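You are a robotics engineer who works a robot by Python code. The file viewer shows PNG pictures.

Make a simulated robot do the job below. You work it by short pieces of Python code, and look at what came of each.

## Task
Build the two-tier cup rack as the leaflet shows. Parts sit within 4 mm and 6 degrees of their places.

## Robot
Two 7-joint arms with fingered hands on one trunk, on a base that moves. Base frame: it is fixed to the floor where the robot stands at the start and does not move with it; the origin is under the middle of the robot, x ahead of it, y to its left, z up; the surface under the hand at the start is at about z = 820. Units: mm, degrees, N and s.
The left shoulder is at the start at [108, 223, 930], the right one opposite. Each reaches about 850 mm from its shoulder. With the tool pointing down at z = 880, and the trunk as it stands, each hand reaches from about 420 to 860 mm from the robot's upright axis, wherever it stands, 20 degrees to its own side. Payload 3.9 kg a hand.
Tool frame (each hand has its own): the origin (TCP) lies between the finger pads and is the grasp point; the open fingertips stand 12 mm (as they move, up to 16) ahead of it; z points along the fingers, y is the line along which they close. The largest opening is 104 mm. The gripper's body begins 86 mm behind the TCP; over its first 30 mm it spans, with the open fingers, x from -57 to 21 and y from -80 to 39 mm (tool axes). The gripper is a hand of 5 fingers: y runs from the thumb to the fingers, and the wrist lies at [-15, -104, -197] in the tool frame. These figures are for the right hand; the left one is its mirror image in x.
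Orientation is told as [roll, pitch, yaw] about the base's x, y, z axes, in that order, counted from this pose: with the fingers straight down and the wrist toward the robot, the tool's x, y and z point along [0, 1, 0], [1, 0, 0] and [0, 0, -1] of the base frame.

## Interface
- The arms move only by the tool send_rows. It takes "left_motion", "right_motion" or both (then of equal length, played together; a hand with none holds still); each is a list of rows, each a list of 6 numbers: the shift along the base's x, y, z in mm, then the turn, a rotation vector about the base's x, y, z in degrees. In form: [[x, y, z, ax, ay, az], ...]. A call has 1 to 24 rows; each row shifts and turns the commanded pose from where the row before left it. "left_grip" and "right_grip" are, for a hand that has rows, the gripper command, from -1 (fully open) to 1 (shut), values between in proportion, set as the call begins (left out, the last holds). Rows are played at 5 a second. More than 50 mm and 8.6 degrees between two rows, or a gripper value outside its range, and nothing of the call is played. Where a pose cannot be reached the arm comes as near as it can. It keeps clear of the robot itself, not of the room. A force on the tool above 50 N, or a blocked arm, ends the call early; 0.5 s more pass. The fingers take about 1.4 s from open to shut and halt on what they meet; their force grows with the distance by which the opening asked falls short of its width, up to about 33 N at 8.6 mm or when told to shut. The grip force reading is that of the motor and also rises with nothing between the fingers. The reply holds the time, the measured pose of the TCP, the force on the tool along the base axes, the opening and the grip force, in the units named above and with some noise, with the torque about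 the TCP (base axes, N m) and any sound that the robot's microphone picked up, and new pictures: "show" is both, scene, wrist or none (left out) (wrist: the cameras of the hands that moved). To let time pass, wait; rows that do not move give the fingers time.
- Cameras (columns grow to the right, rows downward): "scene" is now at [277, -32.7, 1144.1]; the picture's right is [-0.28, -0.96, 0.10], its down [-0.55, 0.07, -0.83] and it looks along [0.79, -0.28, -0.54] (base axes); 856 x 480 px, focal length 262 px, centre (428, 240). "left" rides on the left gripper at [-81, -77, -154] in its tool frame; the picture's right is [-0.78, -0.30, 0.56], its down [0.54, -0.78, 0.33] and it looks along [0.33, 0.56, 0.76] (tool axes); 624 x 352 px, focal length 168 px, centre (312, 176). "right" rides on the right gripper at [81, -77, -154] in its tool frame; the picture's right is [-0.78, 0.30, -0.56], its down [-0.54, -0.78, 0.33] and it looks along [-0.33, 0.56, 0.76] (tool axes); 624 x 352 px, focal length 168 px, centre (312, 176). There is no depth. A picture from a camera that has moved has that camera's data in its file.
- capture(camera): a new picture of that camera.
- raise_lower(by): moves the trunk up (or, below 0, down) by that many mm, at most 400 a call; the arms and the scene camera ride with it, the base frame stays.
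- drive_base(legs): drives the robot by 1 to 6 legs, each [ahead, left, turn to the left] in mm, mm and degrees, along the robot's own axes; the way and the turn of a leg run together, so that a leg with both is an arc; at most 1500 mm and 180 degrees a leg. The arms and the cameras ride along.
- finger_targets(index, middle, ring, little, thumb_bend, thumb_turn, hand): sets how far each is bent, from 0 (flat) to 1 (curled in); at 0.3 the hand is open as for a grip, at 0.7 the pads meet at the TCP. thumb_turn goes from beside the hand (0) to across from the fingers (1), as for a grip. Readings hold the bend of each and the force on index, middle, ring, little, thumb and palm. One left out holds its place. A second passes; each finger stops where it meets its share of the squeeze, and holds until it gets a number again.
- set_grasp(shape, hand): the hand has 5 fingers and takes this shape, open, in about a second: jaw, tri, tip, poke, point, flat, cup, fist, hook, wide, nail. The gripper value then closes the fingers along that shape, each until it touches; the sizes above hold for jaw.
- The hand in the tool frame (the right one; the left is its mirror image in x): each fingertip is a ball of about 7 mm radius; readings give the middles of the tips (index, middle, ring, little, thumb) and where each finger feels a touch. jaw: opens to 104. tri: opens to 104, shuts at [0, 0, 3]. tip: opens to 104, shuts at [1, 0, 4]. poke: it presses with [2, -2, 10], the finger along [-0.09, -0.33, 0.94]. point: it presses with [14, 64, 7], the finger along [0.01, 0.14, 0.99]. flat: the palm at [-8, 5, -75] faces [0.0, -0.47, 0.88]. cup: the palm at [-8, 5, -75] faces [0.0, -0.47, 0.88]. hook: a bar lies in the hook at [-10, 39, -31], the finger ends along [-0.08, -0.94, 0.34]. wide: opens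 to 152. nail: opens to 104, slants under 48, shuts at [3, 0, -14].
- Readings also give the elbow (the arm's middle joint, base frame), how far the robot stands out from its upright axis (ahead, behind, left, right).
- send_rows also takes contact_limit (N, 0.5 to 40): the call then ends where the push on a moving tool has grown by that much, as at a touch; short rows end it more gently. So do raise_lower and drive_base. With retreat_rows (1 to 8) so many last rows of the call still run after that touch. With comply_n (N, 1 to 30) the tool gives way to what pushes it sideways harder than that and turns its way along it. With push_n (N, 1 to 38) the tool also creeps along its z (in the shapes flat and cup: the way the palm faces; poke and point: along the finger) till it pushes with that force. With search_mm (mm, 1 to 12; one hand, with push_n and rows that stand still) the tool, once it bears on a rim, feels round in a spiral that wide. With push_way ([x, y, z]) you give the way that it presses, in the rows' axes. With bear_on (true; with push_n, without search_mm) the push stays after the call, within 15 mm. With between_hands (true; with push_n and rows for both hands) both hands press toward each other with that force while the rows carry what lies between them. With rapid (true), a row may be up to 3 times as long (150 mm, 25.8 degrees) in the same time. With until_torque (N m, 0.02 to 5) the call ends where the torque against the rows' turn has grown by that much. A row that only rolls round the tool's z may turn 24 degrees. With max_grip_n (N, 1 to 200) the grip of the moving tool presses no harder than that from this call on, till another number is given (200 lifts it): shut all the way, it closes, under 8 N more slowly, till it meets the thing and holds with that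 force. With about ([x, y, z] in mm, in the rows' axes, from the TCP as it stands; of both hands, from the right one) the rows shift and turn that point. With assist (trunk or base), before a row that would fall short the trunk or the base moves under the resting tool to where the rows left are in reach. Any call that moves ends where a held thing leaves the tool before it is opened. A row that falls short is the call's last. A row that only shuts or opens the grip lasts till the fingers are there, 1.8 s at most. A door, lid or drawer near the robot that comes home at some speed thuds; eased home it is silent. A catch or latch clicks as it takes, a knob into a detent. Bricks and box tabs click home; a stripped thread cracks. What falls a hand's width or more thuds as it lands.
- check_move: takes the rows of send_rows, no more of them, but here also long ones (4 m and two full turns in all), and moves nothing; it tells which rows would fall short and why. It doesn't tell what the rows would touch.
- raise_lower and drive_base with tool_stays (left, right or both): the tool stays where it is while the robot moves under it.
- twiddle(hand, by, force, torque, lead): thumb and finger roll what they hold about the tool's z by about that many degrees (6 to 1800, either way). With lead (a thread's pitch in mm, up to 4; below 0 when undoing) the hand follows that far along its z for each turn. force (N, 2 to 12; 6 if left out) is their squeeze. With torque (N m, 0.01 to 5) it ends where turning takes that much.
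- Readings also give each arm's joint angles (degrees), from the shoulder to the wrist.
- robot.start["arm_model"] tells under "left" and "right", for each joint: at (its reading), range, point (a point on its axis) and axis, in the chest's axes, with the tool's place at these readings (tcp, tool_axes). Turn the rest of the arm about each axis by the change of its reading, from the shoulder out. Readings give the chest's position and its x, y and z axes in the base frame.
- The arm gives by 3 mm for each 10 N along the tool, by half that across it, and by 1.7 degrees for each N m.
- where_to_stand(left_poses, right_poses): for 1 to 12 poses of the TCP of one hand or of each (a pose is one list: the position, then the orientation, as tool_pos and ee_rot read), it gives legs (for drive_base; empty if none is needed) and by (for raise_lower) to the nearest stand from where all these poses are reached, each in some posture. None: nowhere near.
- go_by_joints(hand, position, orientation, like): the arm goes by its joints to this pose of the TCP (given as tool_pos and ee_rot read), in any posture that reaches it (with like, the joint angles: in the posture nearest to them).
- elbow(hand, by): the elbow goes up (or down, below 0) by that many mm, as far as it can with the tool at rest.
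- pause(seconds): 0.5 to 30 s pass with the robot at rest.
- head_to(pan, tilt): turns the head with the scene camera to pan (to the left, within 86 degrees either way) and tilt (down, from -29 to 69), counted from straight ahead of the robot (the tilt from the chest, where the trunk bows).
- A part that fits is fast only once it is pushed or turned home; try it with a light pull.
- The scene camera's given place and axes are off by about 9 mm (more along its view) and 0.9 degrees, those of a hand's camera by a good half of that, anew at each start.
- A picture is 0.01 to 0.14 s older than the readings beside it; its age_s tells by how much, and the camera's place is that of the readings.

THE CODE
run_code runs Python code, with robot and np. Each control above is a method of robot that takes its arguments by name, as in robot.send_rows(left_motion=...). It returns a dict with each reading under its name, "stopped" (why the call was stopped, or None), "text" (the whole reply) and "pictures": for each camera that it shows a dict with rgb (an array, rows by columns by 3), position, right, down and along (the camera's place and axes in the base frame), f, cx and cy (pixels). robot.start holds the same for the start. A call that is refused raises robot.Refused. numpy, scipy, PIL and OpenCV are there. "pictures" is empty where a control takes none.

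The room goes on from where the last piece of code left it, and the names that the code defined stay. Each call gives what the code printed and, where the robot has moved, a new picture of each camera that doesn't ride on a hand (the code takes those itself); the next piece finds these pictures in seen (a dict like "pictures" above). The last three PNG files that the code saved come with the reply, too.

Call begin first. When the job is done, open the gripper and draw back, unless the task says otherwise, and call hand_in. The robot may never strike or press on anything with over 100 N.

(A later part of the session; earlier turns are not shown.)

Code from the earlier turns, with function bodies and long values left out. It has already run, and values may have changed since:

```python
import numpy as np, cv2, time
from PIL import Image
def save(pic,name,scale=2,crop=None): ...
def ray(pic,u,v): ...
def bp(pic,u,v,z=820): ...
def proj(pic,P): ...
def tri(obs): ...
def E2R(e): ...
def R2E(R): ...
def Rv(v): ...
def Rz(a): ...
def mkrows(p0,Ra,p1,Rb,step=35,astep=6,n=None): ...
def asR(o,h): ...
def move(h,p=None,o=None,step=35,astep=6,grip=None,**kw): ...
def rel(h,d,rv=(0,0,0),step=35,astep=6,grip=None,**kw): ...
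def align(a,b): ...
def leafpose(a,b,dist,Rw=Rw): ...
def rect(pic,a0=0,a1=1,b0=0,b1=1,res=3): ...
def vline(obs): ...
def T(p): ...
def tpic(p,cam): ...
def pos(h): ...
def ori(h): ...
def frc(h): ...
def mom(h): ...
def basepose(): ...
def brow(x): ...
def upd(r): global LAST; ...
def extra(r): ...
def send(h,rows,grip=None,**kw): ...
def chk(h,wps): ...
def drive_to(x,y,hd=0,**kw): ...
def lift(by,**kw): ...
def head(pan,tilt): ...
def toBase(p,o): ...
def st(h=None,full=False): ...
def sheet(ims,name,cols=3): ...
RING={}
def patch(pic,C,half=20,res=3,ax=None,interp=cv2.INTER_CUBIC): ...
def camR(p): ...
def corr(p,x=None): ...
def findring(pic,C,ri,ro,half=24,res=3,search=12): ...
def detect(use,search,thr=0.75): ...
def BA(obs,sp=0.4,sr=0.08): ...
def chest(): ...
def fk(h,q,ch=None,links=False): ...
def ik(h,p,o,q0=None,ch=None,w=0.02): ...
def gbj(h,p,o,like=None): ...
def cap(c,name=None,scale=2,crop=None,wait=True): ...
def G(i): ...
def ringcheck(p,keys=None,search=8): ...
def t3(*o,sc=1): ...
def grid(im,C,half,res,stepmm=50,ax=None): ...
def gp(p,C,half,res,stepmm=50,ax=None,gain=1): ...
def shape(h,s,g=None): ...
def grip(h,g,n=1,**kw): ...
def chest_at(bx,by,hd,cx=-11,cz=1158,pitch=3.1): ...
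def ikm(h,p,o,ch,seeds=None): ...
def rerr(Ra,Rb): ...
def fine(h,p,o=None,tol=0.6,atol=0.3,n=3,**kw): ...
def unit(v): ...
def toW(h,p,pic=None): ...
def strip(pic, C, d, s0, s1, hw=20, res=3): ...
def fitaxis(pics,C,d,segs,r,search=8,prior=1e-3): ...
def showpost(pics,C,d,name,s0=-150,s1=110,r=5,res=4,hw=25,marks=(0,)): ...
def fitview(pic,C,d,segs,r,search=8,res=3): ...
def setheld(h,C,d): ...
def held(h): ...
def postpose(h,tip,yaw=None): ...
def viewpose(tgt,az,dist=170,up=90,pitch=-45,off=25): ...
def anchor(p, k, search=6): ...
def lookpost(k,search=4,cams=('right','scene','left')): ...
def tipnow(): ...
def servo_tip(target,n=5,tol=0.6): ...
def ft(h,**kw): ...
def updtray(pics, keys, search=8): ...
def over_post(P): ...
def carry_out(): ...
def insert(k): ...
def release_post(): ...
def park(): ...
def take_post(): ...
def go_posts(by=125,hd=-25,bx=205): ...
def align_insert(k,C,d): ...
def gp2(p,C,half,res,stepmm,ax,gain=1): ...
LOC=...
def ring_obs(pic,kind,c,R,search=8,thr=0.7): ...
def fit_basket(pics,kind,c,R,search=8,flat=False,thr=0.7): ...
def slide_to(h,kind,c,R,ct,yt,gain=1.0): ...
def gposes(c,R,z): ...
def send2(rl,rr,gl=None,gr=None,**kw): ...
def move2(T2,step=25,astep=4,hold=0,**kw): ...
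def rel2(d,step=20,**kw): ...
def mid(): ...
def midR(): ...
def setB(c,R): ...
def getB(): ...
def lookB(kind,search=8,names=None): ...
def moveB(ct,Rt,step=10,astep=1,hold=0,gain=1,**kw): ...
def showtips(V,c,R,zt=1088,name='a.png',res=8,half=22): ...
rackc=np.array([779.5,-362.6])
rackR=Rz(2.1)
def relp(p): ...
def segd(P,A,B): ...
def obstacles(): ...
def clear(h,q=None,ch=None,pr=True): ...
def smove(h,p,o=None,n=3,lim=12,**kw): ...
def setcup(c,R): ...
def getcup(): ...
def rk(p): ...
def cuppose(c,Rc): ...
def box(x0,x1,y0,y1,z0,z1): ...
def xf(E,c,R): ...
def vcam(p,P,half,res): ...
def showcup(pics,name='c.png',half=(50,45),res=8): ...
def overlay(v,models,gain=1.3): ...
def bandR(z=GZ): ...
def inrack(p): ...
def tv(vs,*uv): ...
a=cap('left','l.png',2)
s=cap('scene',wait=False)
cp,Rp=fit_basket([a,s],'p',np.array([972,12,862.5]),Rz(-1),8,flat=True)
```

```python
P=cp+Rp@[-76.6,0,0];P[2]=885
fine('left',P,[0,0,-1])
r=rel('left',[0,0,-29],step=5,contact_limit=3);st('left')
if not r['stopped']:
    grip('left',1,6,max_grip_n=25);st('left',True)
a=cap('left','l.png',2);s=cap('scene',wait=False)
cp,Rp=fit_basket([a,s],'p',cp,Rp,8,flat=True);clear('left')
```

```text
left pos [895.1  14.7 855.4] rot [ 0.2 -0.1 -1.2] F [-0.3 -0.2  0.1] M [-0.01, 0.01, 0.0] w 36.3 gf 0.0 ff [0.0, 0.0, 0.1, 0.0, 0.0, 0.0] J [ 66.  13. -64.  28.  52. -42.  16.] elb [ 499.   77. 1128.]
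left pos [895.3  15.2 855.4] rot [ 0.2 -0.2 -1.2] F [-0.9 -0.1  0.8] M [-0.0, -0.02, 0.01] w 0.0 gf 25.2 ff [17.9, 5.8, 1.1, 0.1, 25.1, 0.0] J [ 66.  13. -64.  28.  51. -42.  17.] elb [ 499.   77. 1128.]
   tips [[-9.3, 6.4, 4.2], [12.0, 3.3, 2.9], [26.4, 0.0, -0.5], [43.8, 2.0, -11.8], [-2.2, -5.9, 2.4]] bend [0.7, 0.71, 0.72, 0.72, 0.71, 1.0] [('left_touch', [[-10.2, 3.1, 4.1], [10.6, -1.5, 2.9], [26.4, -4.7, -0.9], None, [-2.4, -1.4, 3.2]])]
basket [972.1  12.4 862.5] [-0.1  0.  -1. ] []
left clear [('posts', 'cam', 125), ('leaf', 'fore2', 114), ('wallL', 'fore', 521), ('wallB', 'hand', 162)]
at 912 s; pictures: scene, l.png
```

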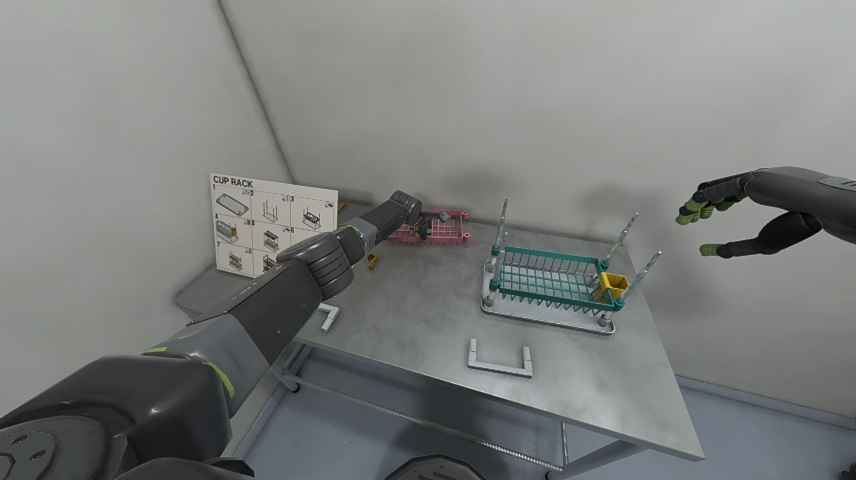

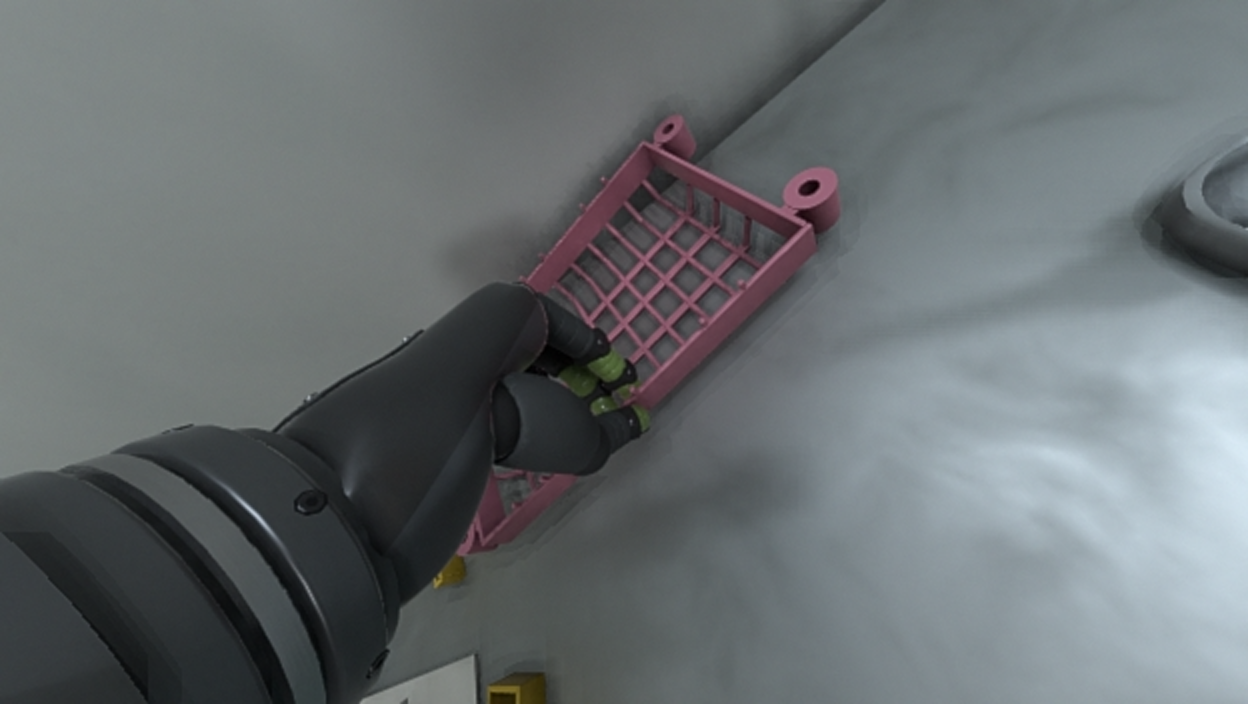

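```python
A=bp(a,810/2,187/2,862.5);B=bp(a,668/2,127/2,862.5);print(A,B,np.degrees(np.arctan2(*(B-A)[[1,0]])))
yw=np.degrees(np.arctan2(*(B-A)[[1,0]]));Rp=Rz(yw);cp=A-Rp@LOC['FR']
cp,Rp=fit_basket([a,s],'p',cp,Rp,10,flat=True)
print({k:(cp+Rp@l).round(0) for k,l in LOC.items()})
Image.fromarray(gp(s,np.array([800,0,825]),(330,300),2,50,gain=1.3)).save('a.png')
```

```text
[ 939.6 -124.7  862.5] [1062.4  -98.8  862.5] 11.919218877737318
basket [971.4  27.5 862.5] [ 0. -0. 12.] [('lFR', 0.8), ('lBR', 0.8), ('sFR', 0.6), ('sBR', 0.8)]
{'FL': array([881., 154., 863.]), 'BL': array([1002.,  180.,  863.]), 'FR': array([ 940., -125.,  862.]), 'BR': array([1062.,  -99.,  862.])}
at 912 s; pictures: a.png
```

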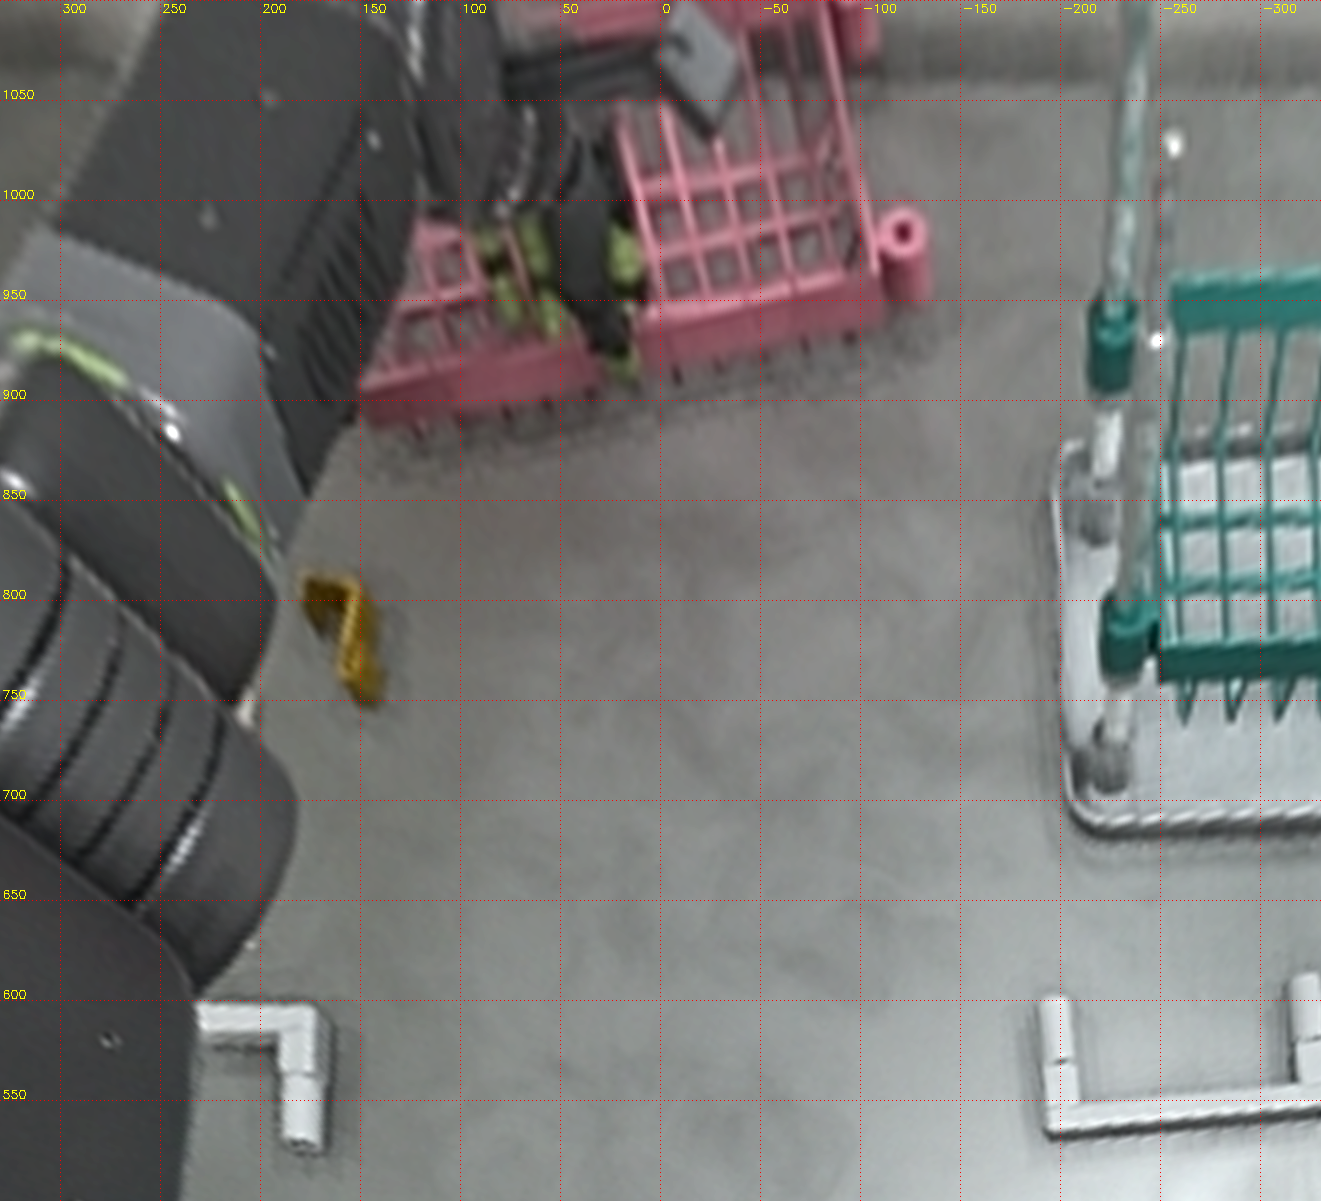

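```python
cp,Rp=slide_to('left','p',cp,Rp,[955,-25],0);st('left');clear('left')
print({k:(cp+Rp@l).round(0) for k,l in LOC.items()})
```

```text
basket [955.  -22.9 862.5] [0.  0.  1.7] [('sFR', 0.5), ('sBR', 0.5), ('lFR', 0.5), ('lBR', 0.5)]
left pos [878.4 -23.4 854.5] rot [  0.2  -0.2 -12.7] F [0.1 0.1 0.6] M [0.05, -0.05, 0.05] w 0.0 gf 25.4 ff [16.4, 7.8, 1.1, 0.0, 25.3, 0.0] J [ 64.  16. -67.  38.  58. -42.   9.] elb [ 489.   95. 1116.]
left clear [('posts', 'cam', 115), ('leaf', 'fore2', 124), ('wallL', 'fore', 504), ('wallB', 'hand', 176)]
{'FL': array([889., 118., 863.]), 'BL': array([1013.,  121.,  863.]), 'FR': array([ 897., -167.,  862.]), 'BR': array([1021., -163.,  862.])}
at 915 s; pictures: scene
```

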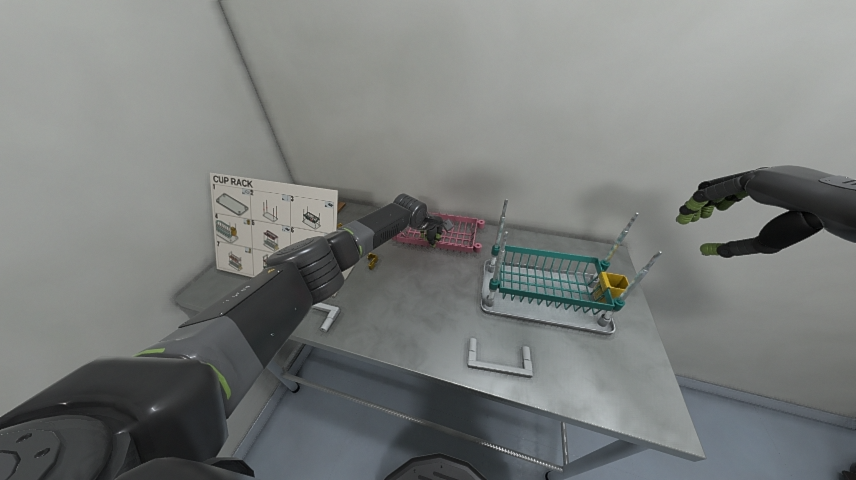

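```python
for x in [900,840,770,700]:
    cp,Rp=slide_to('left','p',cp,Rp,[x,-26],0);c=clear('left')
    yw=R2E(Rp@E2R([0,0,0]))[2]
    if abs(cp[1]+26)>8 or abs(cp[0]-x)>8 or min(k[2] for k in c)<30: print('check');break
st('left')
```

```text
basket [900.8 -28.9 862.5] [ 0.   0.  -3.4] [('sFR', 1.0), ('sBR', 0.4), ('lFR', 0.5), ('lBR', 0.9)]
left clear [('posts', 'cam', 113), ('leaf', 'fore2', 124), ('wallL', 'fore', 441), ('wallB', 'hand', 230)]
basket [840.5 -27.1 862.5] [ 0.   0.  -1.4] [('sFR', 0.6), ('sBR', 0.4), ('lFR', 0.6), ('lBR', 0.6)]
left clear [('posts', 'cam', 114), ('leaf', 'fore2', 148), ('wallL', 'fore', 399), ('wallB', 'hand', 292)]
basket [770.1 -25.5 862.5] [0.  0.  0.5] [('sFR', 1.0), ('sBR', 0.4), ('lFR', 0.7), ('lBR', 0.8)]
left clear [('posts', 'cam', 145), ('leaf', 'hand', 171), ('wallL', 'fore', 366), ('wallB', 'hand', 363)]
basket [699.8 -24.9 862.5] [ 0.   0.  -0.1] [('sBL', 0.5), ('sFR', 0.2), ('sBR', 0.3), ('lFR', 0.6), ('lBR', 0.4)]
left clear [('posts', 'hand', 194), ('leaf', 'hand', 183), ('wallL', 'fore', 339), ('wallB', 'hand', 432)]
left pos [621.7 -25.4 855. ] rot [ -0.   -0.1 -10.7] F [-0.5  0.7  0.8] M [-0.01, -0.04, 0.02] w 0.0 gf 25.0 ff [14.6, 6.4, 1.6, 0.0, 22.6, 0.1] J [ 41.  50. -68. 114.  25. -63.  57.] elb [ 354.  261. 1090.]
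at 929 s; pictures: scene
```

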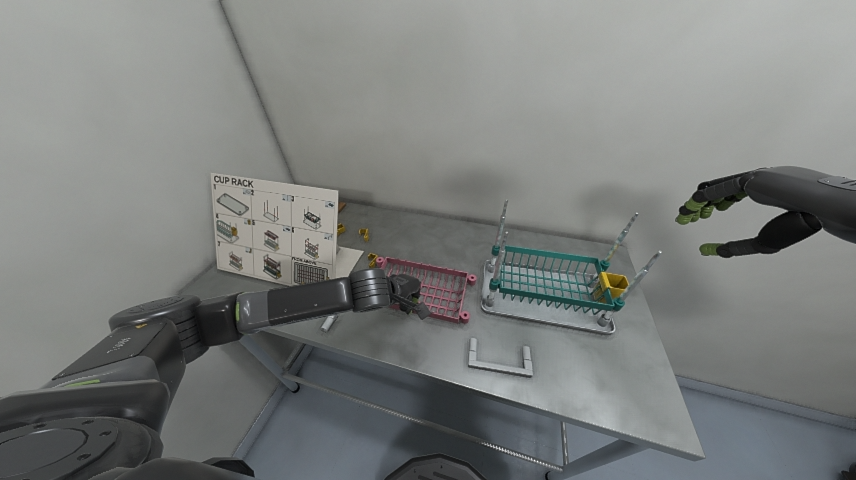

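```python
for xy in [[655,-15],[618,0]]:
    cp,Rp=slide_to('left','p',cp,Rp,xy,0);c=clear('left')
st('left')
grip('left',0.4,5)
r=rel('left',[0,0,70],step=10,contact_limit=4)
a=cap('left');s=cap('scene',wait=False)
cp,Rp=fit_basket([a,s],'p',cp,Rp,15,flat=True);st()
```

```text
basket [655.4 -16.8 862.5] [-0.   0.  -1.1] [('sBL', 0.5), ('sFR', 0.4), ('sBR', 0.3), ('lFR', 0.2), ('lBR', 0.0)]
left clear [('posts', 'hand', 225), ('leaf', 'hand', 190), ('wallL', 'fore', 318), ('wallB', 'hand', 477)]
basket [617.4  -0.3 862.5] [-0.   0.1  0.2] [('sBL', 0.9), ('sFR', 0.2), ('sBR', 0.5), ('lFR', 0.6), ('lBR', 0.7)]
left clear [('posts', 'hand', 259), ('leaf', 'hand', 197), ('wallL', 'fore', 301), ('wallB', 'hand', 516)]
left pos [539.1  -0.6 855.9] rot [ 0.   0.  -9.7] F [-0.1  0.1 -0.3] M [0.01, -0.02, -0.01] w 0.0 gf 25.2 ff [13.0, 6.4, 1.0, 0.0, 20.8, 0.0] J [ 32.  61. -69. 129.  17. -64.  66.] elb [ 301.  297. 1109.]
basket [617.3  -1.4 862.5] [-0.1  0.1  0.2] [('lFL', 1.6), ('lFR', 0.7), ('lBR', 0.8), ('sBL', 0.5), ('sFR', 1.0), ('sBR', 1.0)]
left pos [541.2  -1.7 924.5] rot [ 0.   0.  -9.7] F [-0.6  0.4 -0.6] M [0.02, -0.05, 0.03] w 30.2 gf 0.0 ff [0.1, 0.0, 0.0, 0.0, 0.0, 0.1] J [ 39.  64. -64. 137.  28. -72.  63.] elb [ 309.  309. 1131.]
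right pos [ 621.1 -458.  1209.1] rot [ -0.2 -25.3  29.7] F [-0.2 -0.1 -0.8] M [-0.01, -0.01, -0.02] w 31.8 gf 0.0 ff [0.0, 0.1, 0.0, 0.0, 0.0, 0.1] J [ 44.  75. -17. 128.  79. -59.  19.] elb [ 283. -744. 1200.]
at 941 s; pictures: scene
```

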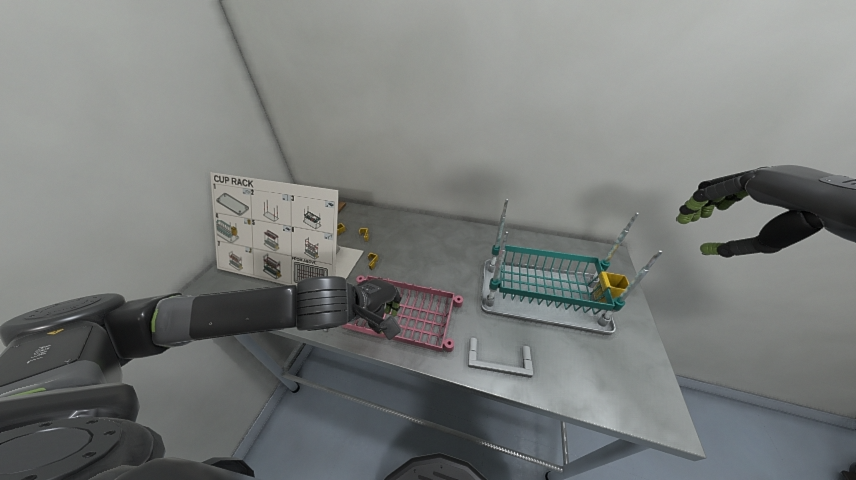

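```python
move('left',[600,-80,1020],[0,0,-40]);clear('left')
drive_to(100,-207,0);drive_to(100,0,0);head(0,45)
clear('left');clear('right')
GP=gposes(cp,Rp,980)
ok=smove('left',*GP['left'],4,lim=25)
ok=smove('right',[560,-170,1130],[0,-10,70],3,lim=25) and smove('right',*GP['right'],3,lim=25)
st()
```

```text
left clear [('posts', 'hand', 156), ('leaf', 'fore', 265), ('wallL', 'fore', 334), ('wallB', 'hand', 445)]
base [  99.8 -202.4    0. ]
base [99.4 -0.7  0. ]
left clear [('posts', 'hand', 379), ('leaf', 'hand', 214), ('wallL', 'fore', 130), ('wallB', 'hand', 538)]
right clear [('posts', 'hand', 264), ('leaf', 'hand', 566), ('wallL', 'upper', 822), ('wallB', 'hand', 554)]
ok [603.1 126.1 980.2] ('leaf', 'hand', 110)
ok [ 558.3 -169.4 1129.9] ('posts', 'hand', 160)
ok [ 603.5 -128.7  977.7] ('posts', 'hand', 66)
left pos [601.7 126.  980. ] rot [  0.    0.  -89.6] F [-0.3  1.   0.2] M [-0.03, 0.02, -0.01] w 30.2 gf 0.0 ff [0.0, 0.1, 0.1, 0.0, 0.0, 0.0] J [ 65.  35. -61.  80.  96. -76. -54.] elb [ 361.  394. 1141.]
right pos [ 603.5 -128.7  977.7] rot [ 0.2  0.  90. ] F [ 0.1 -0.3  0.2] M [-0.01, 0.02, 0.0] w 31.8 gf 0.2 ff [0.1, 0.1, 0.1, 0.1, 0.0, 0.0] J [ 58.  31. -48.  79.  88. -84. -54.] elb [ 362. -383. 1107.]
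at 959 s; pictures: scene
```

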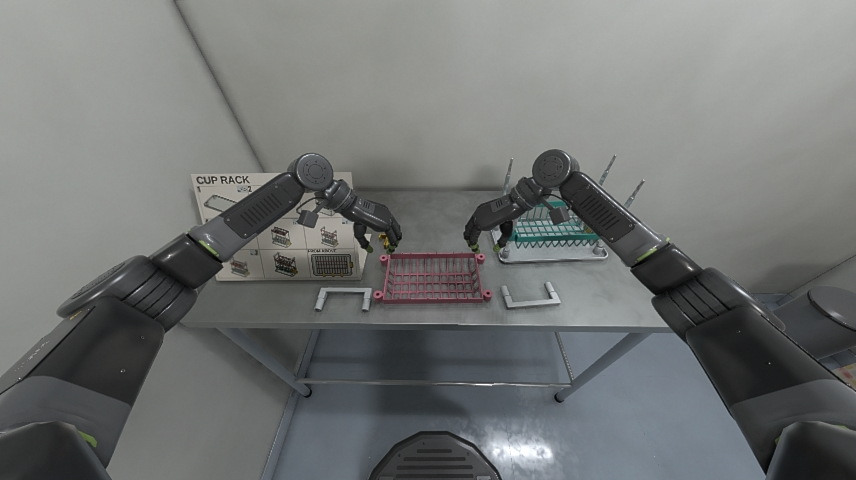

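```python
move2(gposes(cp,Rp,900))
a=cap('left');b=cap('right',wait=False);s=cap('scene',wait=False)
cp,Rp=fit_basket([a,b,s],'p',cp,Rp,8,flat=True)
move2(gposes(cp,Rp,885),hold=1);move2(gposes(cp,Rp,880),hold=1)
r=move2(gposes(cp,Rp,855.5),step=5,contact_limit=3)
st();clear('left');clear('right')
if not r['stopped']:
    z=[[0]*6]*6
    send2(z,z,1,1,max_grip_n=25);st(None,True)
    setB(cp,Rp)
    c,R,V=lookB('p',8,('l.png','r.png'))
```

```text
basket [616.   -1.2 862.5] [-0.   0.1  0.2] [('lFL', 1.1), ('lFR', 0.3), ('lBR', 0.5), ('rFL', 0.6), ('rBL', 1.0), ('rFR', 1.3), ('sFL', 0.4), ('sFR', 0.6)]
left pos [600.9 124.7 856.3] rot [ -0.4   0.  -90.1] F [-0.1 -0.3  0.6] M [-0.01, -0.01, -0.02] w 30.2 gf 0.1 ff [0.0, 0.0, 0.1, 0.1, 0.0, 0.1] J [ 55.  30. -64.  68.  94. -67. -67.] elb [ 352.  373. 1092.]
right pos [ 601.2 -126.9  854.5] rot [-0.1  0.  90.1] F [-0.3 -0.1  0.8] M [0.0, 0.02, -0.01] w 31.8 gf 0.0 ff [0.0, 0.0, 0.0, 0.0, 0.0, 0.1] J [ 48.  28. -50.  70.  83. -74. -66.] elb [ 340. -365. 1064.]
left clear [('posts', 'hand', 329), ('leaf', 'hand', 55), ('wallL', 'fore', 223), ('wallB', 'fore2', 422)]
right clear [('posts', 'fore2', 48), ('leaf', 'hand', 307), ('wallL', 'hand', 754), ('wallB', 'fore2', 423)]
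left pos [601.2 123.9 856.1] rot [ -0.3   0.  -90.2] F [-0.1 -2.9  0.6] M [-0.01, 0.01, -0.01] w 0.0 gf 25.4 ff [17.3, 8.9, 3.2, 0.0, 26.9, 0.0] J [ 55.  30. -64.  68.  94. -67. -66.] elb [ 352.  373. 1092.]
   tips [[-13.0, 5.0, 2.8], [12.8, 5.0, 5.4], [26.5, 5.5, 0.1], [42.1, 2.8, -12.7], [-1.1, -7.3, 2.3]] bend [0.7, 0.7, 0.71, 0.72, 0.7, 1.0] [('left_touch', [[-13.4, 0.9, 3.4], [13.0, 0.9, 5.5], [27.0, -0.5, 0.4], None, [-1.1, -2.9, 2.7]])]
right pos [ 599.8 -126.4  854.9] rot [ 0.4 -0.1 90.4] F [-0.3  2.1 -0.4] M [0.02, -0.1, 0.21] w 0.0 gf 25.5 ff [13.7, 5.5, 3.0, 2.7, 22.3, 0.0] J [ 48.  28. -50.  69.  84. -74. -66.] elb [ 344. -363. 1064.]
   tips [[5.0, 5.3, 4.7], [-10.6, 4.7, 3.4], [-26.7, 5.3, 0.4], [-43.2, 1.9, -11.9], [1.0, -7.5, 2.2]] bend [0.69, 0.71, 0.71, 0.72, 0.7, 1.0] [('right_touch', [[5.7, -0.1, 4.6], [-11.6, -0.1, 3.0], [-26.8, -0.5, 0.0], [-44.0, 0.7, -7.3], [0.1, -2.9, 2.3]])]
model [615.6  -0.3 862.4] [-0.1  0.1  0.4]
basket [616.3  -1.1 862.8] [ 0.1 -0.   0.3] [('lFL', 0.4), ('lBL', 1.5), ('lFR', 0.9), ('lBR', 1.2), ('rFL', 1.3), ('rBL', 1.1), ('rFR', 1.7), ('rBR', 1.7), ('sFL', 1.3), ('sFR', 1.0)]
at 968 s; pictures: scene, l.png, r.png
```

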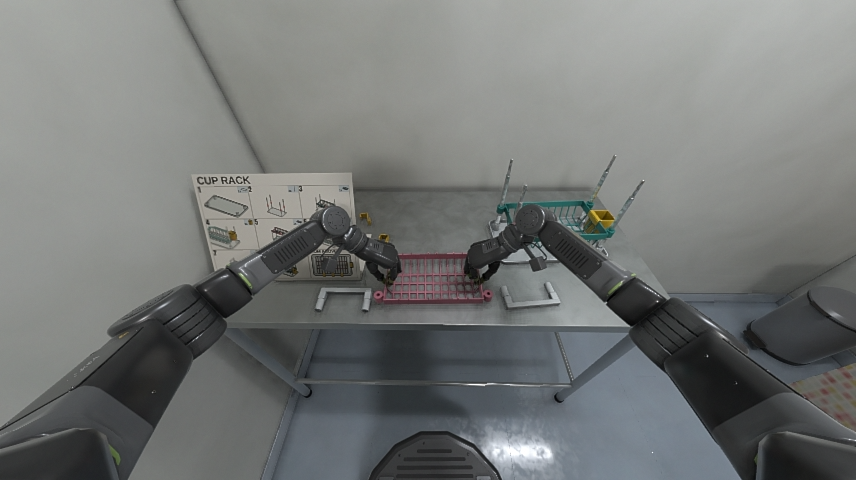

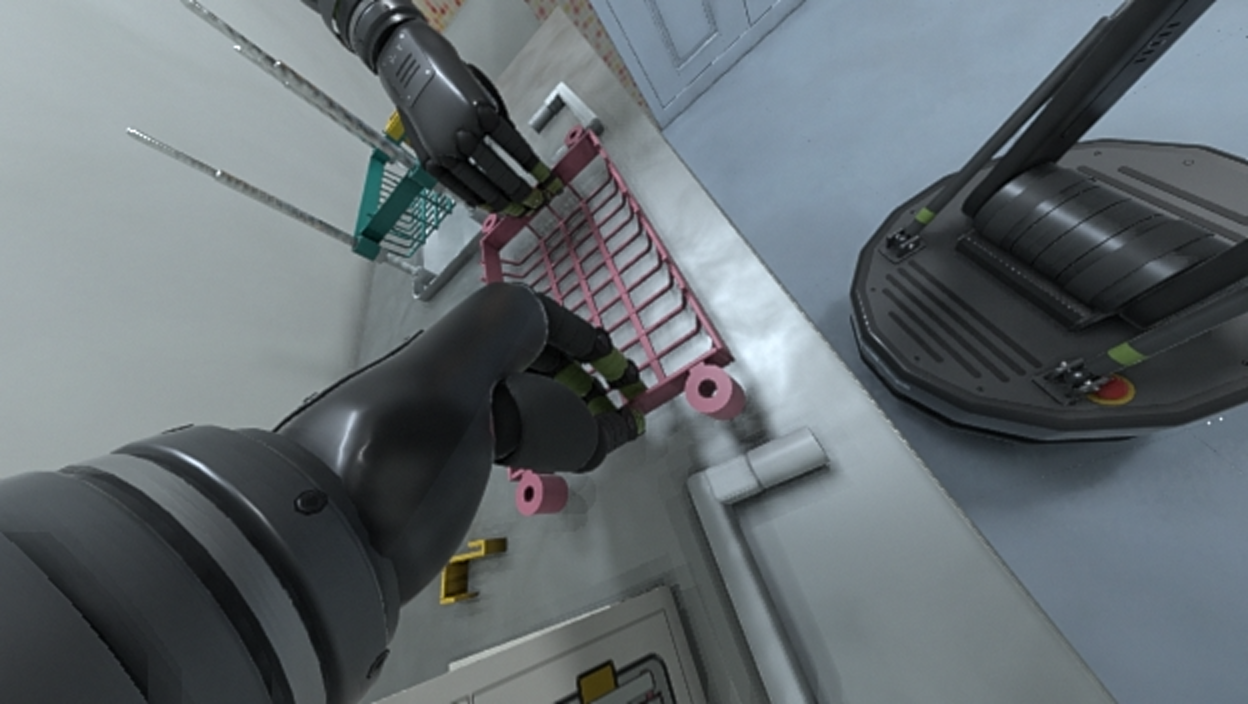

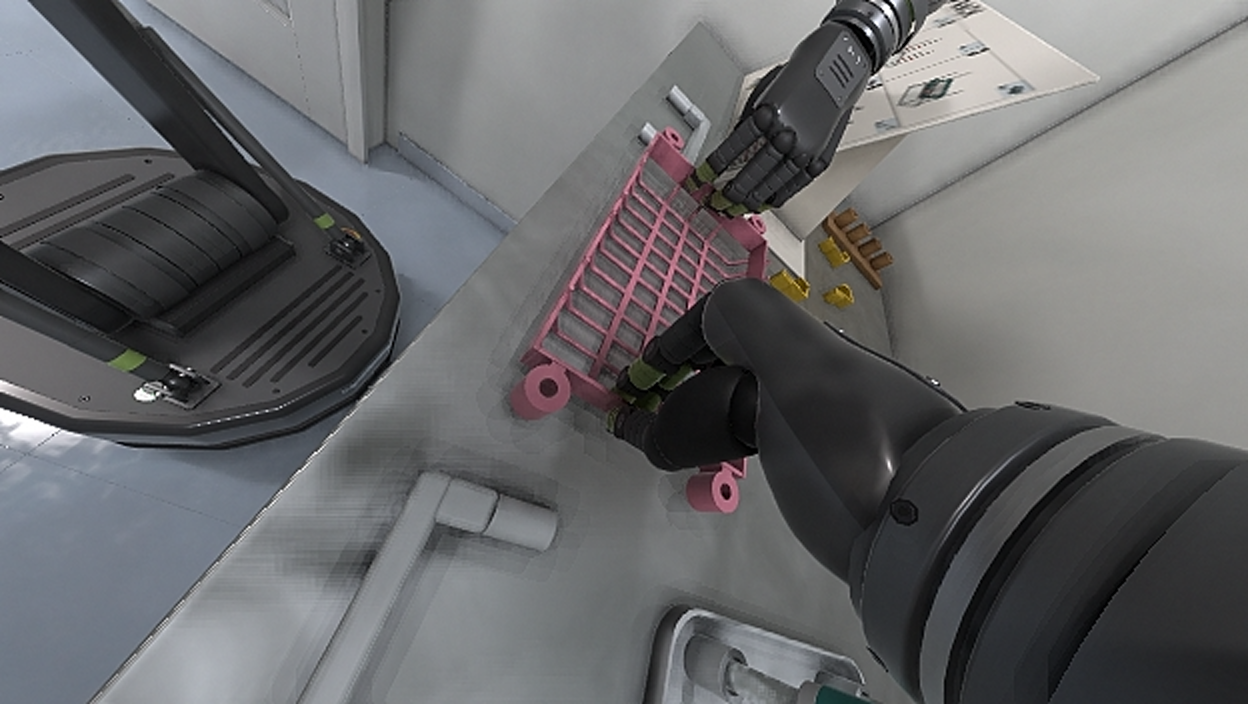

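```python
r=rel2([0,0,30],step=6);c,R,V=lookB('p',8);st()
if not r['stopped']:
    r=rel2([0,0,130],step=15);clear('left');clear('right')
    r=rel2([10,0,135],step=15);c,R,V=lookB('p',8);st();clear('left');clear('right')
```

```text
model [617.3  -2.3 893.1] [ 0.4 -0.  -0.2]
basket [616.6  -1.6 892.9] [-0.1  1.2  0.1] [('lFL', 0.3), ('lBL', 0.9), ('lFR', 0.3), ('lBR', 0.5), ('rFL', 0.5), ('rBL', 0.7), ('rFR', 0.6), ('rBR', 0.6), ('sFL', 1.1), ('sFR', 0.7)]
left pos [602.5 124.8 887. ] rot [ -0.4  -0.1 -90.4] F [-1.5  0.8  0.2] M [-0.01, -0.01, -0.18] w 0.0 gf 25.3 ff [14.4, 11.0, 3.8, 0.0, 25.3, 0.0] J [ 58.  32. -65.  72.  95. -69. -64.] elb [ 356.  380. 1107.]
right pos [ 599.7 -127.6  884.3] rot [ 0.4 -0.2 90.3] F [0.9 0.3 0.6] M [0.03, -0.01, 0.17] w 0.0 gf 25.2 ff [13.4, 5.3, 2.7, 1.9, 22.6, 0.0] J [ 50.  29. -51.  73.  85. -76. -63.] elb [ 346. -372. 1075.]
left clear [('posts', 'hand', 328), ('leaf', 'hand', 130), ('wallL', 'fore', 202), ('wallB', 'fore2', 425)]
right clear [('posts', 'hand', 83), ('leaf', 'hand', 334), ('wallL', 'hand', 755), ('wallB', 'fore2', 423)]
model [ 626.    -1.7 1157.1] [-1.   1.2  1.5]
basket [ 626.1   -1.1 1158.2] [-0.5  1.8  0.9] [('lFL', 0.0), ('lBL', 0.2), ('lFR', 0.5), ('lBR', 0.3), ('rFL', 0.3), ('rBL', 0.6), ('rFR', 0.5), ('rBR', 0.7), ('sFL', 0.8), ('sBL', 0.7), ('sFR', 0.1)]
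left pos [ 608.9  124.2 1149.3] rot [ -0.3   0.3 -90. ] F [ 0.8  0.7 -0.4] M [-0.01, -0.03, -0.11] w 0.0 gf 24.9 ff [10.9, 9.4, 3.7, 0.1, 24.5, 0.1] J [ 82.  32. -57.  76. 103. -91. -45.] elb [ 392.  380. 1221.]
right pos [ 612.  -128.1 1150.4] rot [ 0.5  0.  90.7] F [-1.2 -1.1 -1.2] M [0.03, -0.01, 0.26] w 0.0 gf 24.5 ff [12.5, 3.7, 2.6, 5.0, 24.0, 0.0] J [ 76.  28. -44.  75.  95. -98. -44.] elb [ 405. -368. 1193.]
left clear [('posts', 'hand', 358), ('leaf', 'hand', 194), ('wallL', 'fore', 217), ('wallB', 'fore2', 416)]
right clear [('posts', 'hand', 158), ('leaf', 'hand', 366), ('wallL', 'hand', 754), ('wallB', 'fore2', 412)]
at 975 s; pictures: scene
```

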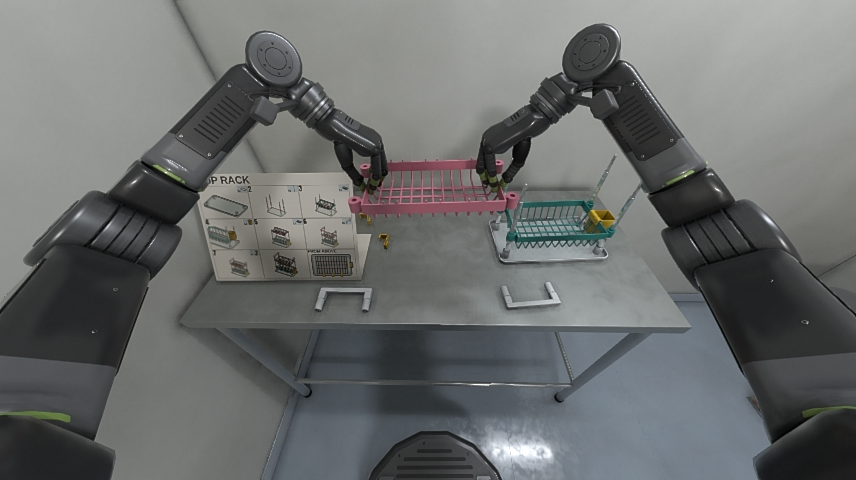

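```python
drive_to(110,-363,0);drive_to(195,-363,0);head(0,35)
c,R,V=lookB('p',8);st()
r=moveB(np.r_[rackc,1150],rackR,step=10,hold=1)
c,R,V=lookB('p',8,('l.png','r.png'));st();showtips(V,c,R)
```

```text
base [ 114.  -367.7    0.7]
base [ 194.1 -360.7    0.2]
model [ 721.5 -359.5 1158.1] [-0.2  1.8  0.7]
basket [ 721.8 -360.7 1157.3] [-0.3  1.3  0.6] [('lFL', 0.7), ('lBL', 1.5), ('lFR', 1.2), ('lBR', 1.1), ('rFL', 0.6), ('rBL', 0.7), ('rFR', 1.2), ('rBR', 1.5), ('sFL', 0.4), ('sBL', 0.8), ('sFR', 0.4)]
left pos [ 704.8 -234.8 1150. ] rot [ -0.4   0.3 -90.3] F [ 0.3  0.4 -0.7] M [0.0, -0.01, -0.19] w 0.0 gf 25.1 ff [8.5, 9.6, 4.8, 0.1, 23.1, 0.0] J [ 82.  32. -57.  75. 103. -91. -45.] elb [ 488.   22. 1227.]
right pos [ 706.8 -485.6 1149.6] rot [ 0.  0. 90.] F [-0.3 -0.3 -1. ] M [-0.01, -0.0, 0.3] w 0.0 gf 25.4 ff [11.3, 3.3, 2.7, 6.0, 22.7, 0.0] J [ 76.  28. -44.  76.  94. -98. -44.] elb [ 496. -723. 1195.]
model [ 778.2 -362.3 1149.2] [0.1 1.3 1.8]
basket [ 777.5 -362.9 1149.9] [-0.1  0.3  1.6] [('lFL', 0.8), ('lBL', 0.8), ('lFR', 0.9), ('lBR', 0.2), ('rFL', 0.7), ('rBL', 0.5), ('rFR', 0.7), ('rBR', 0.9), ('sFL', 0.5), ('sBL', 0.4), ('sFR', 0.9)]
left pos [ 758.6 -236.2 1142.8] rot [  0.9   0.5 -88.7] F [ 1.1  0.6 -0.6] M [0.03, 0.02, -0.2] w 0.0 gf 24.4 ff [8.7, 9.5, 4.6, 0.1, 23.6, 0.0] J [ 85.  25. -58.  59. 100. -91. -54.] elb [ 510.  -14. 1235.]
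right pos [ 766.  -488.1 1140.5] rot [-1.2 -0.2 91.4] F [ 0.2 -0.3 -1. ] M [-0.05, 0.0, 0.33] w 0.0 gf 25.2 ff [11.3, 3.2, 3.1, 6.5, 24.7, 0.0] J [ 81.  21. -46.  54.  91. -98. -59.] elb [ 515. -685. 1214.]
at 985 s; pictures: scene, l.png, r.png, a.png
```

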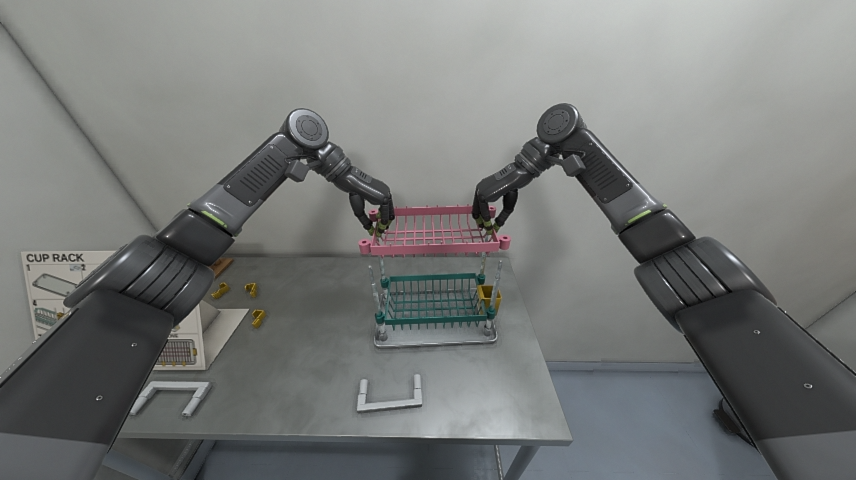

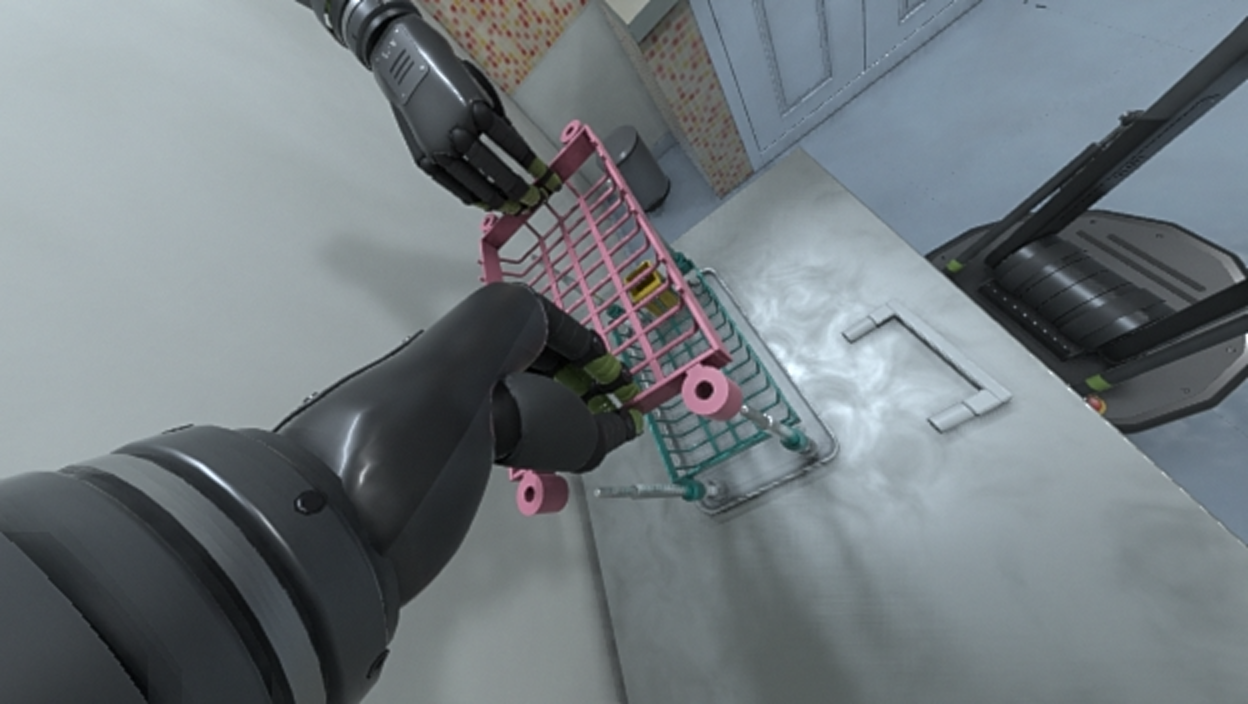

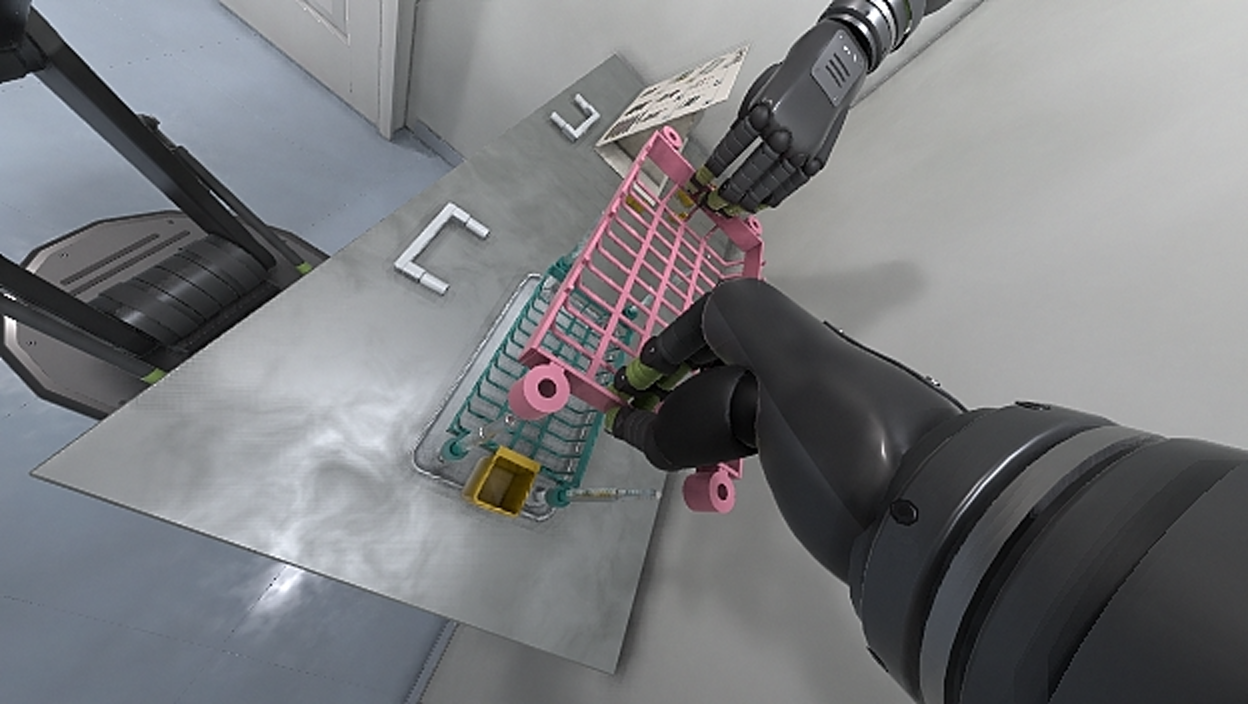

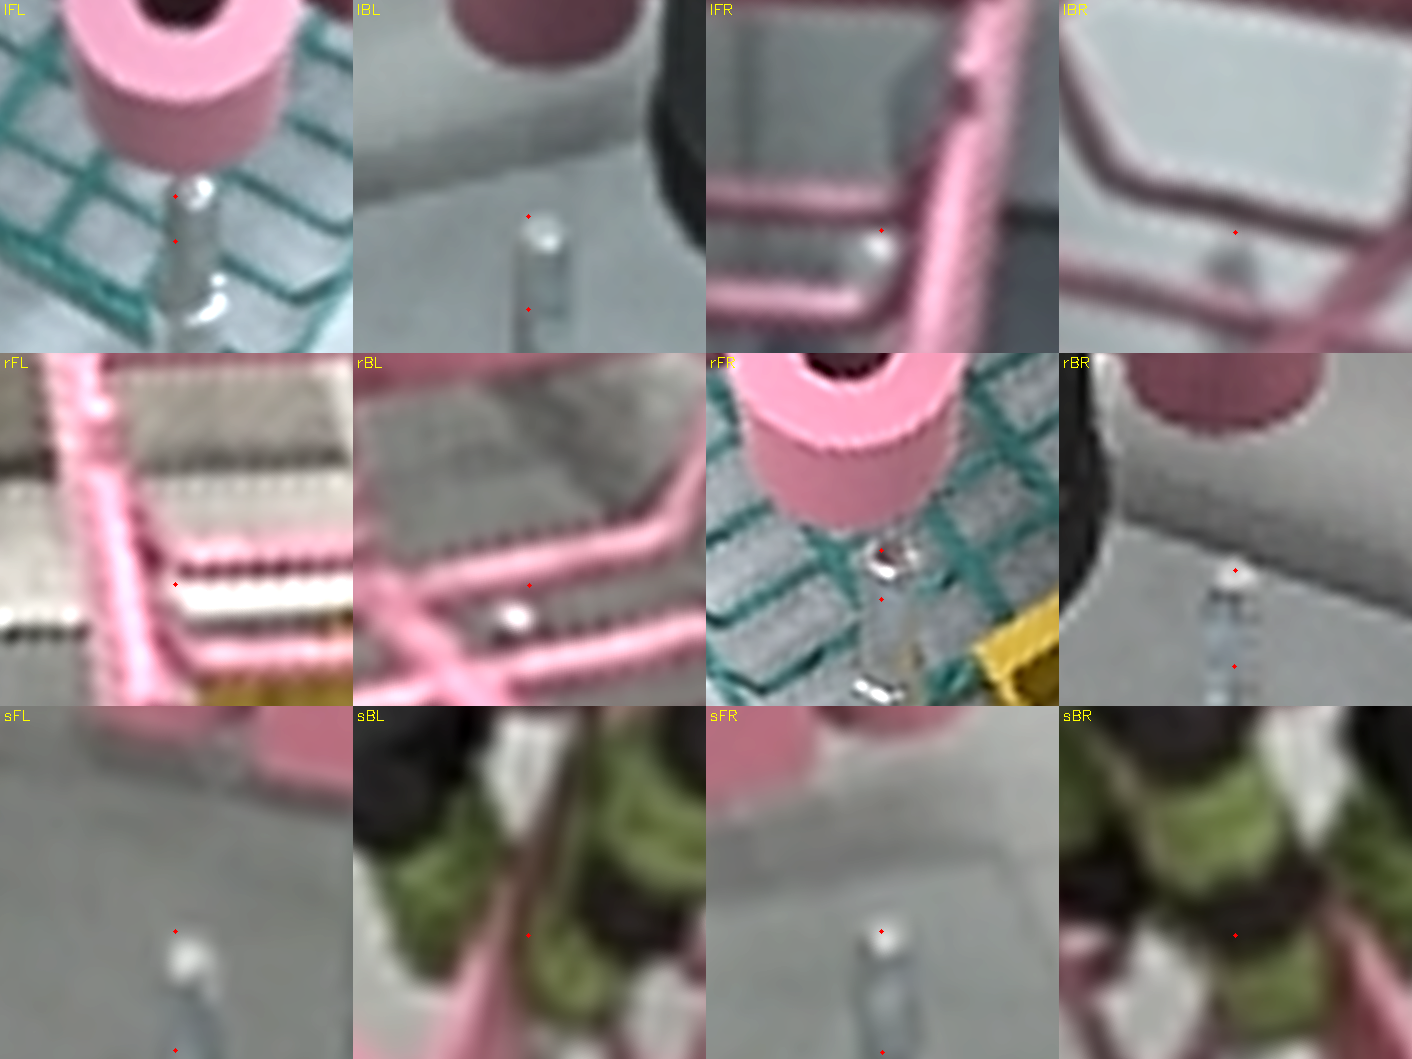

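```python
r=moveB(np.r_[rackc+[0,-1],1117],Rz(2.0),step=5,hold=1,contact_limit=3)
c,R,V=lookB('p',5);st()
def showtips2(V,c,R,zt=1088,name='a.png',res=12,half=(19,24),up=6):
    ims=[]
    for p,ks in zip(V,[('FL','BL','FR','BR'),('FR','BR','FL','BL'),('FL','FR','BL','BR')]):
        for k in ks[:2]:
            P=np.r_[rackc,zt]+rackR@LOC[k]
            v=vcam(p,P+[0,0,up],half,res);im=np.clip(v['rgb'].astype(np.float32)*1.25,0,255).astype(np.uint8).copy()
            for X,col in [(P,(255,0,0)),(P-[0,0,20],(255,0,0)),(c+R@LOC[k],(255,255,0)),(c+R@LOC[k]-[0,0,20],(255,255,0))]:
                u=proj(v,X)-0.5;cv2.circle(im,(int(u[0]),int(u[1])),2,col,-1)
            cv2.putText(im,p['cam'][0]+k+' e1=%.2f,%.2f'%tuple(v['right'][:2]),(3,14),0,0.5,(0,0,0),1);ims.append(im)
    sheet(ims,name,3)
showtips2(V,c,R)
```

```text
model [ 781.4 -365.  1117.6] [0.3 0.3 2.3]
basket [ 780.9 -364.  1117.4] [0.1 0.2 2.5] [('lFL', 0.3), ('lBL', 1.0), ('lFR', 1.2), ('lBR', 1.1), ('rFL', 0.4), ('rBL', 0.7), ('rFR', 0.9), ('rBR', 1.3), ('sFL', 0.8), ('sBL', 0.9), ('sFR', 0.6)]
left pos [ 761.1 -238.6 1111.5] rot [  1.3   0.7 -88.4] F [-0.3  2.  -1.9] M [0.03, 0.05, -0.22] w 0.0 gf 24.8 ff [8.1, 10.6, 3.2, 0.0, 24.5, 0.0] J [ 81.  25. -58.  61.  98. -88. -54.] elb [ 506.   -9. 1215.]
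right pos [ 771.2 -490.  1107.4] rot [-1.6 -0.8 91.6] F [ 0.5 -2.5 -0.5] M [0.03, -0.02, 0.13] w 0.0 gf 25.0 ff [11.5, 4.6, 3.7, 1.4, 23.0, 0.0] J [ 78.  21. -46.  56.  90. -95. -61.] elb [ 510. -690. 1196.]
at 987 s; pictures: scene, a.png
```

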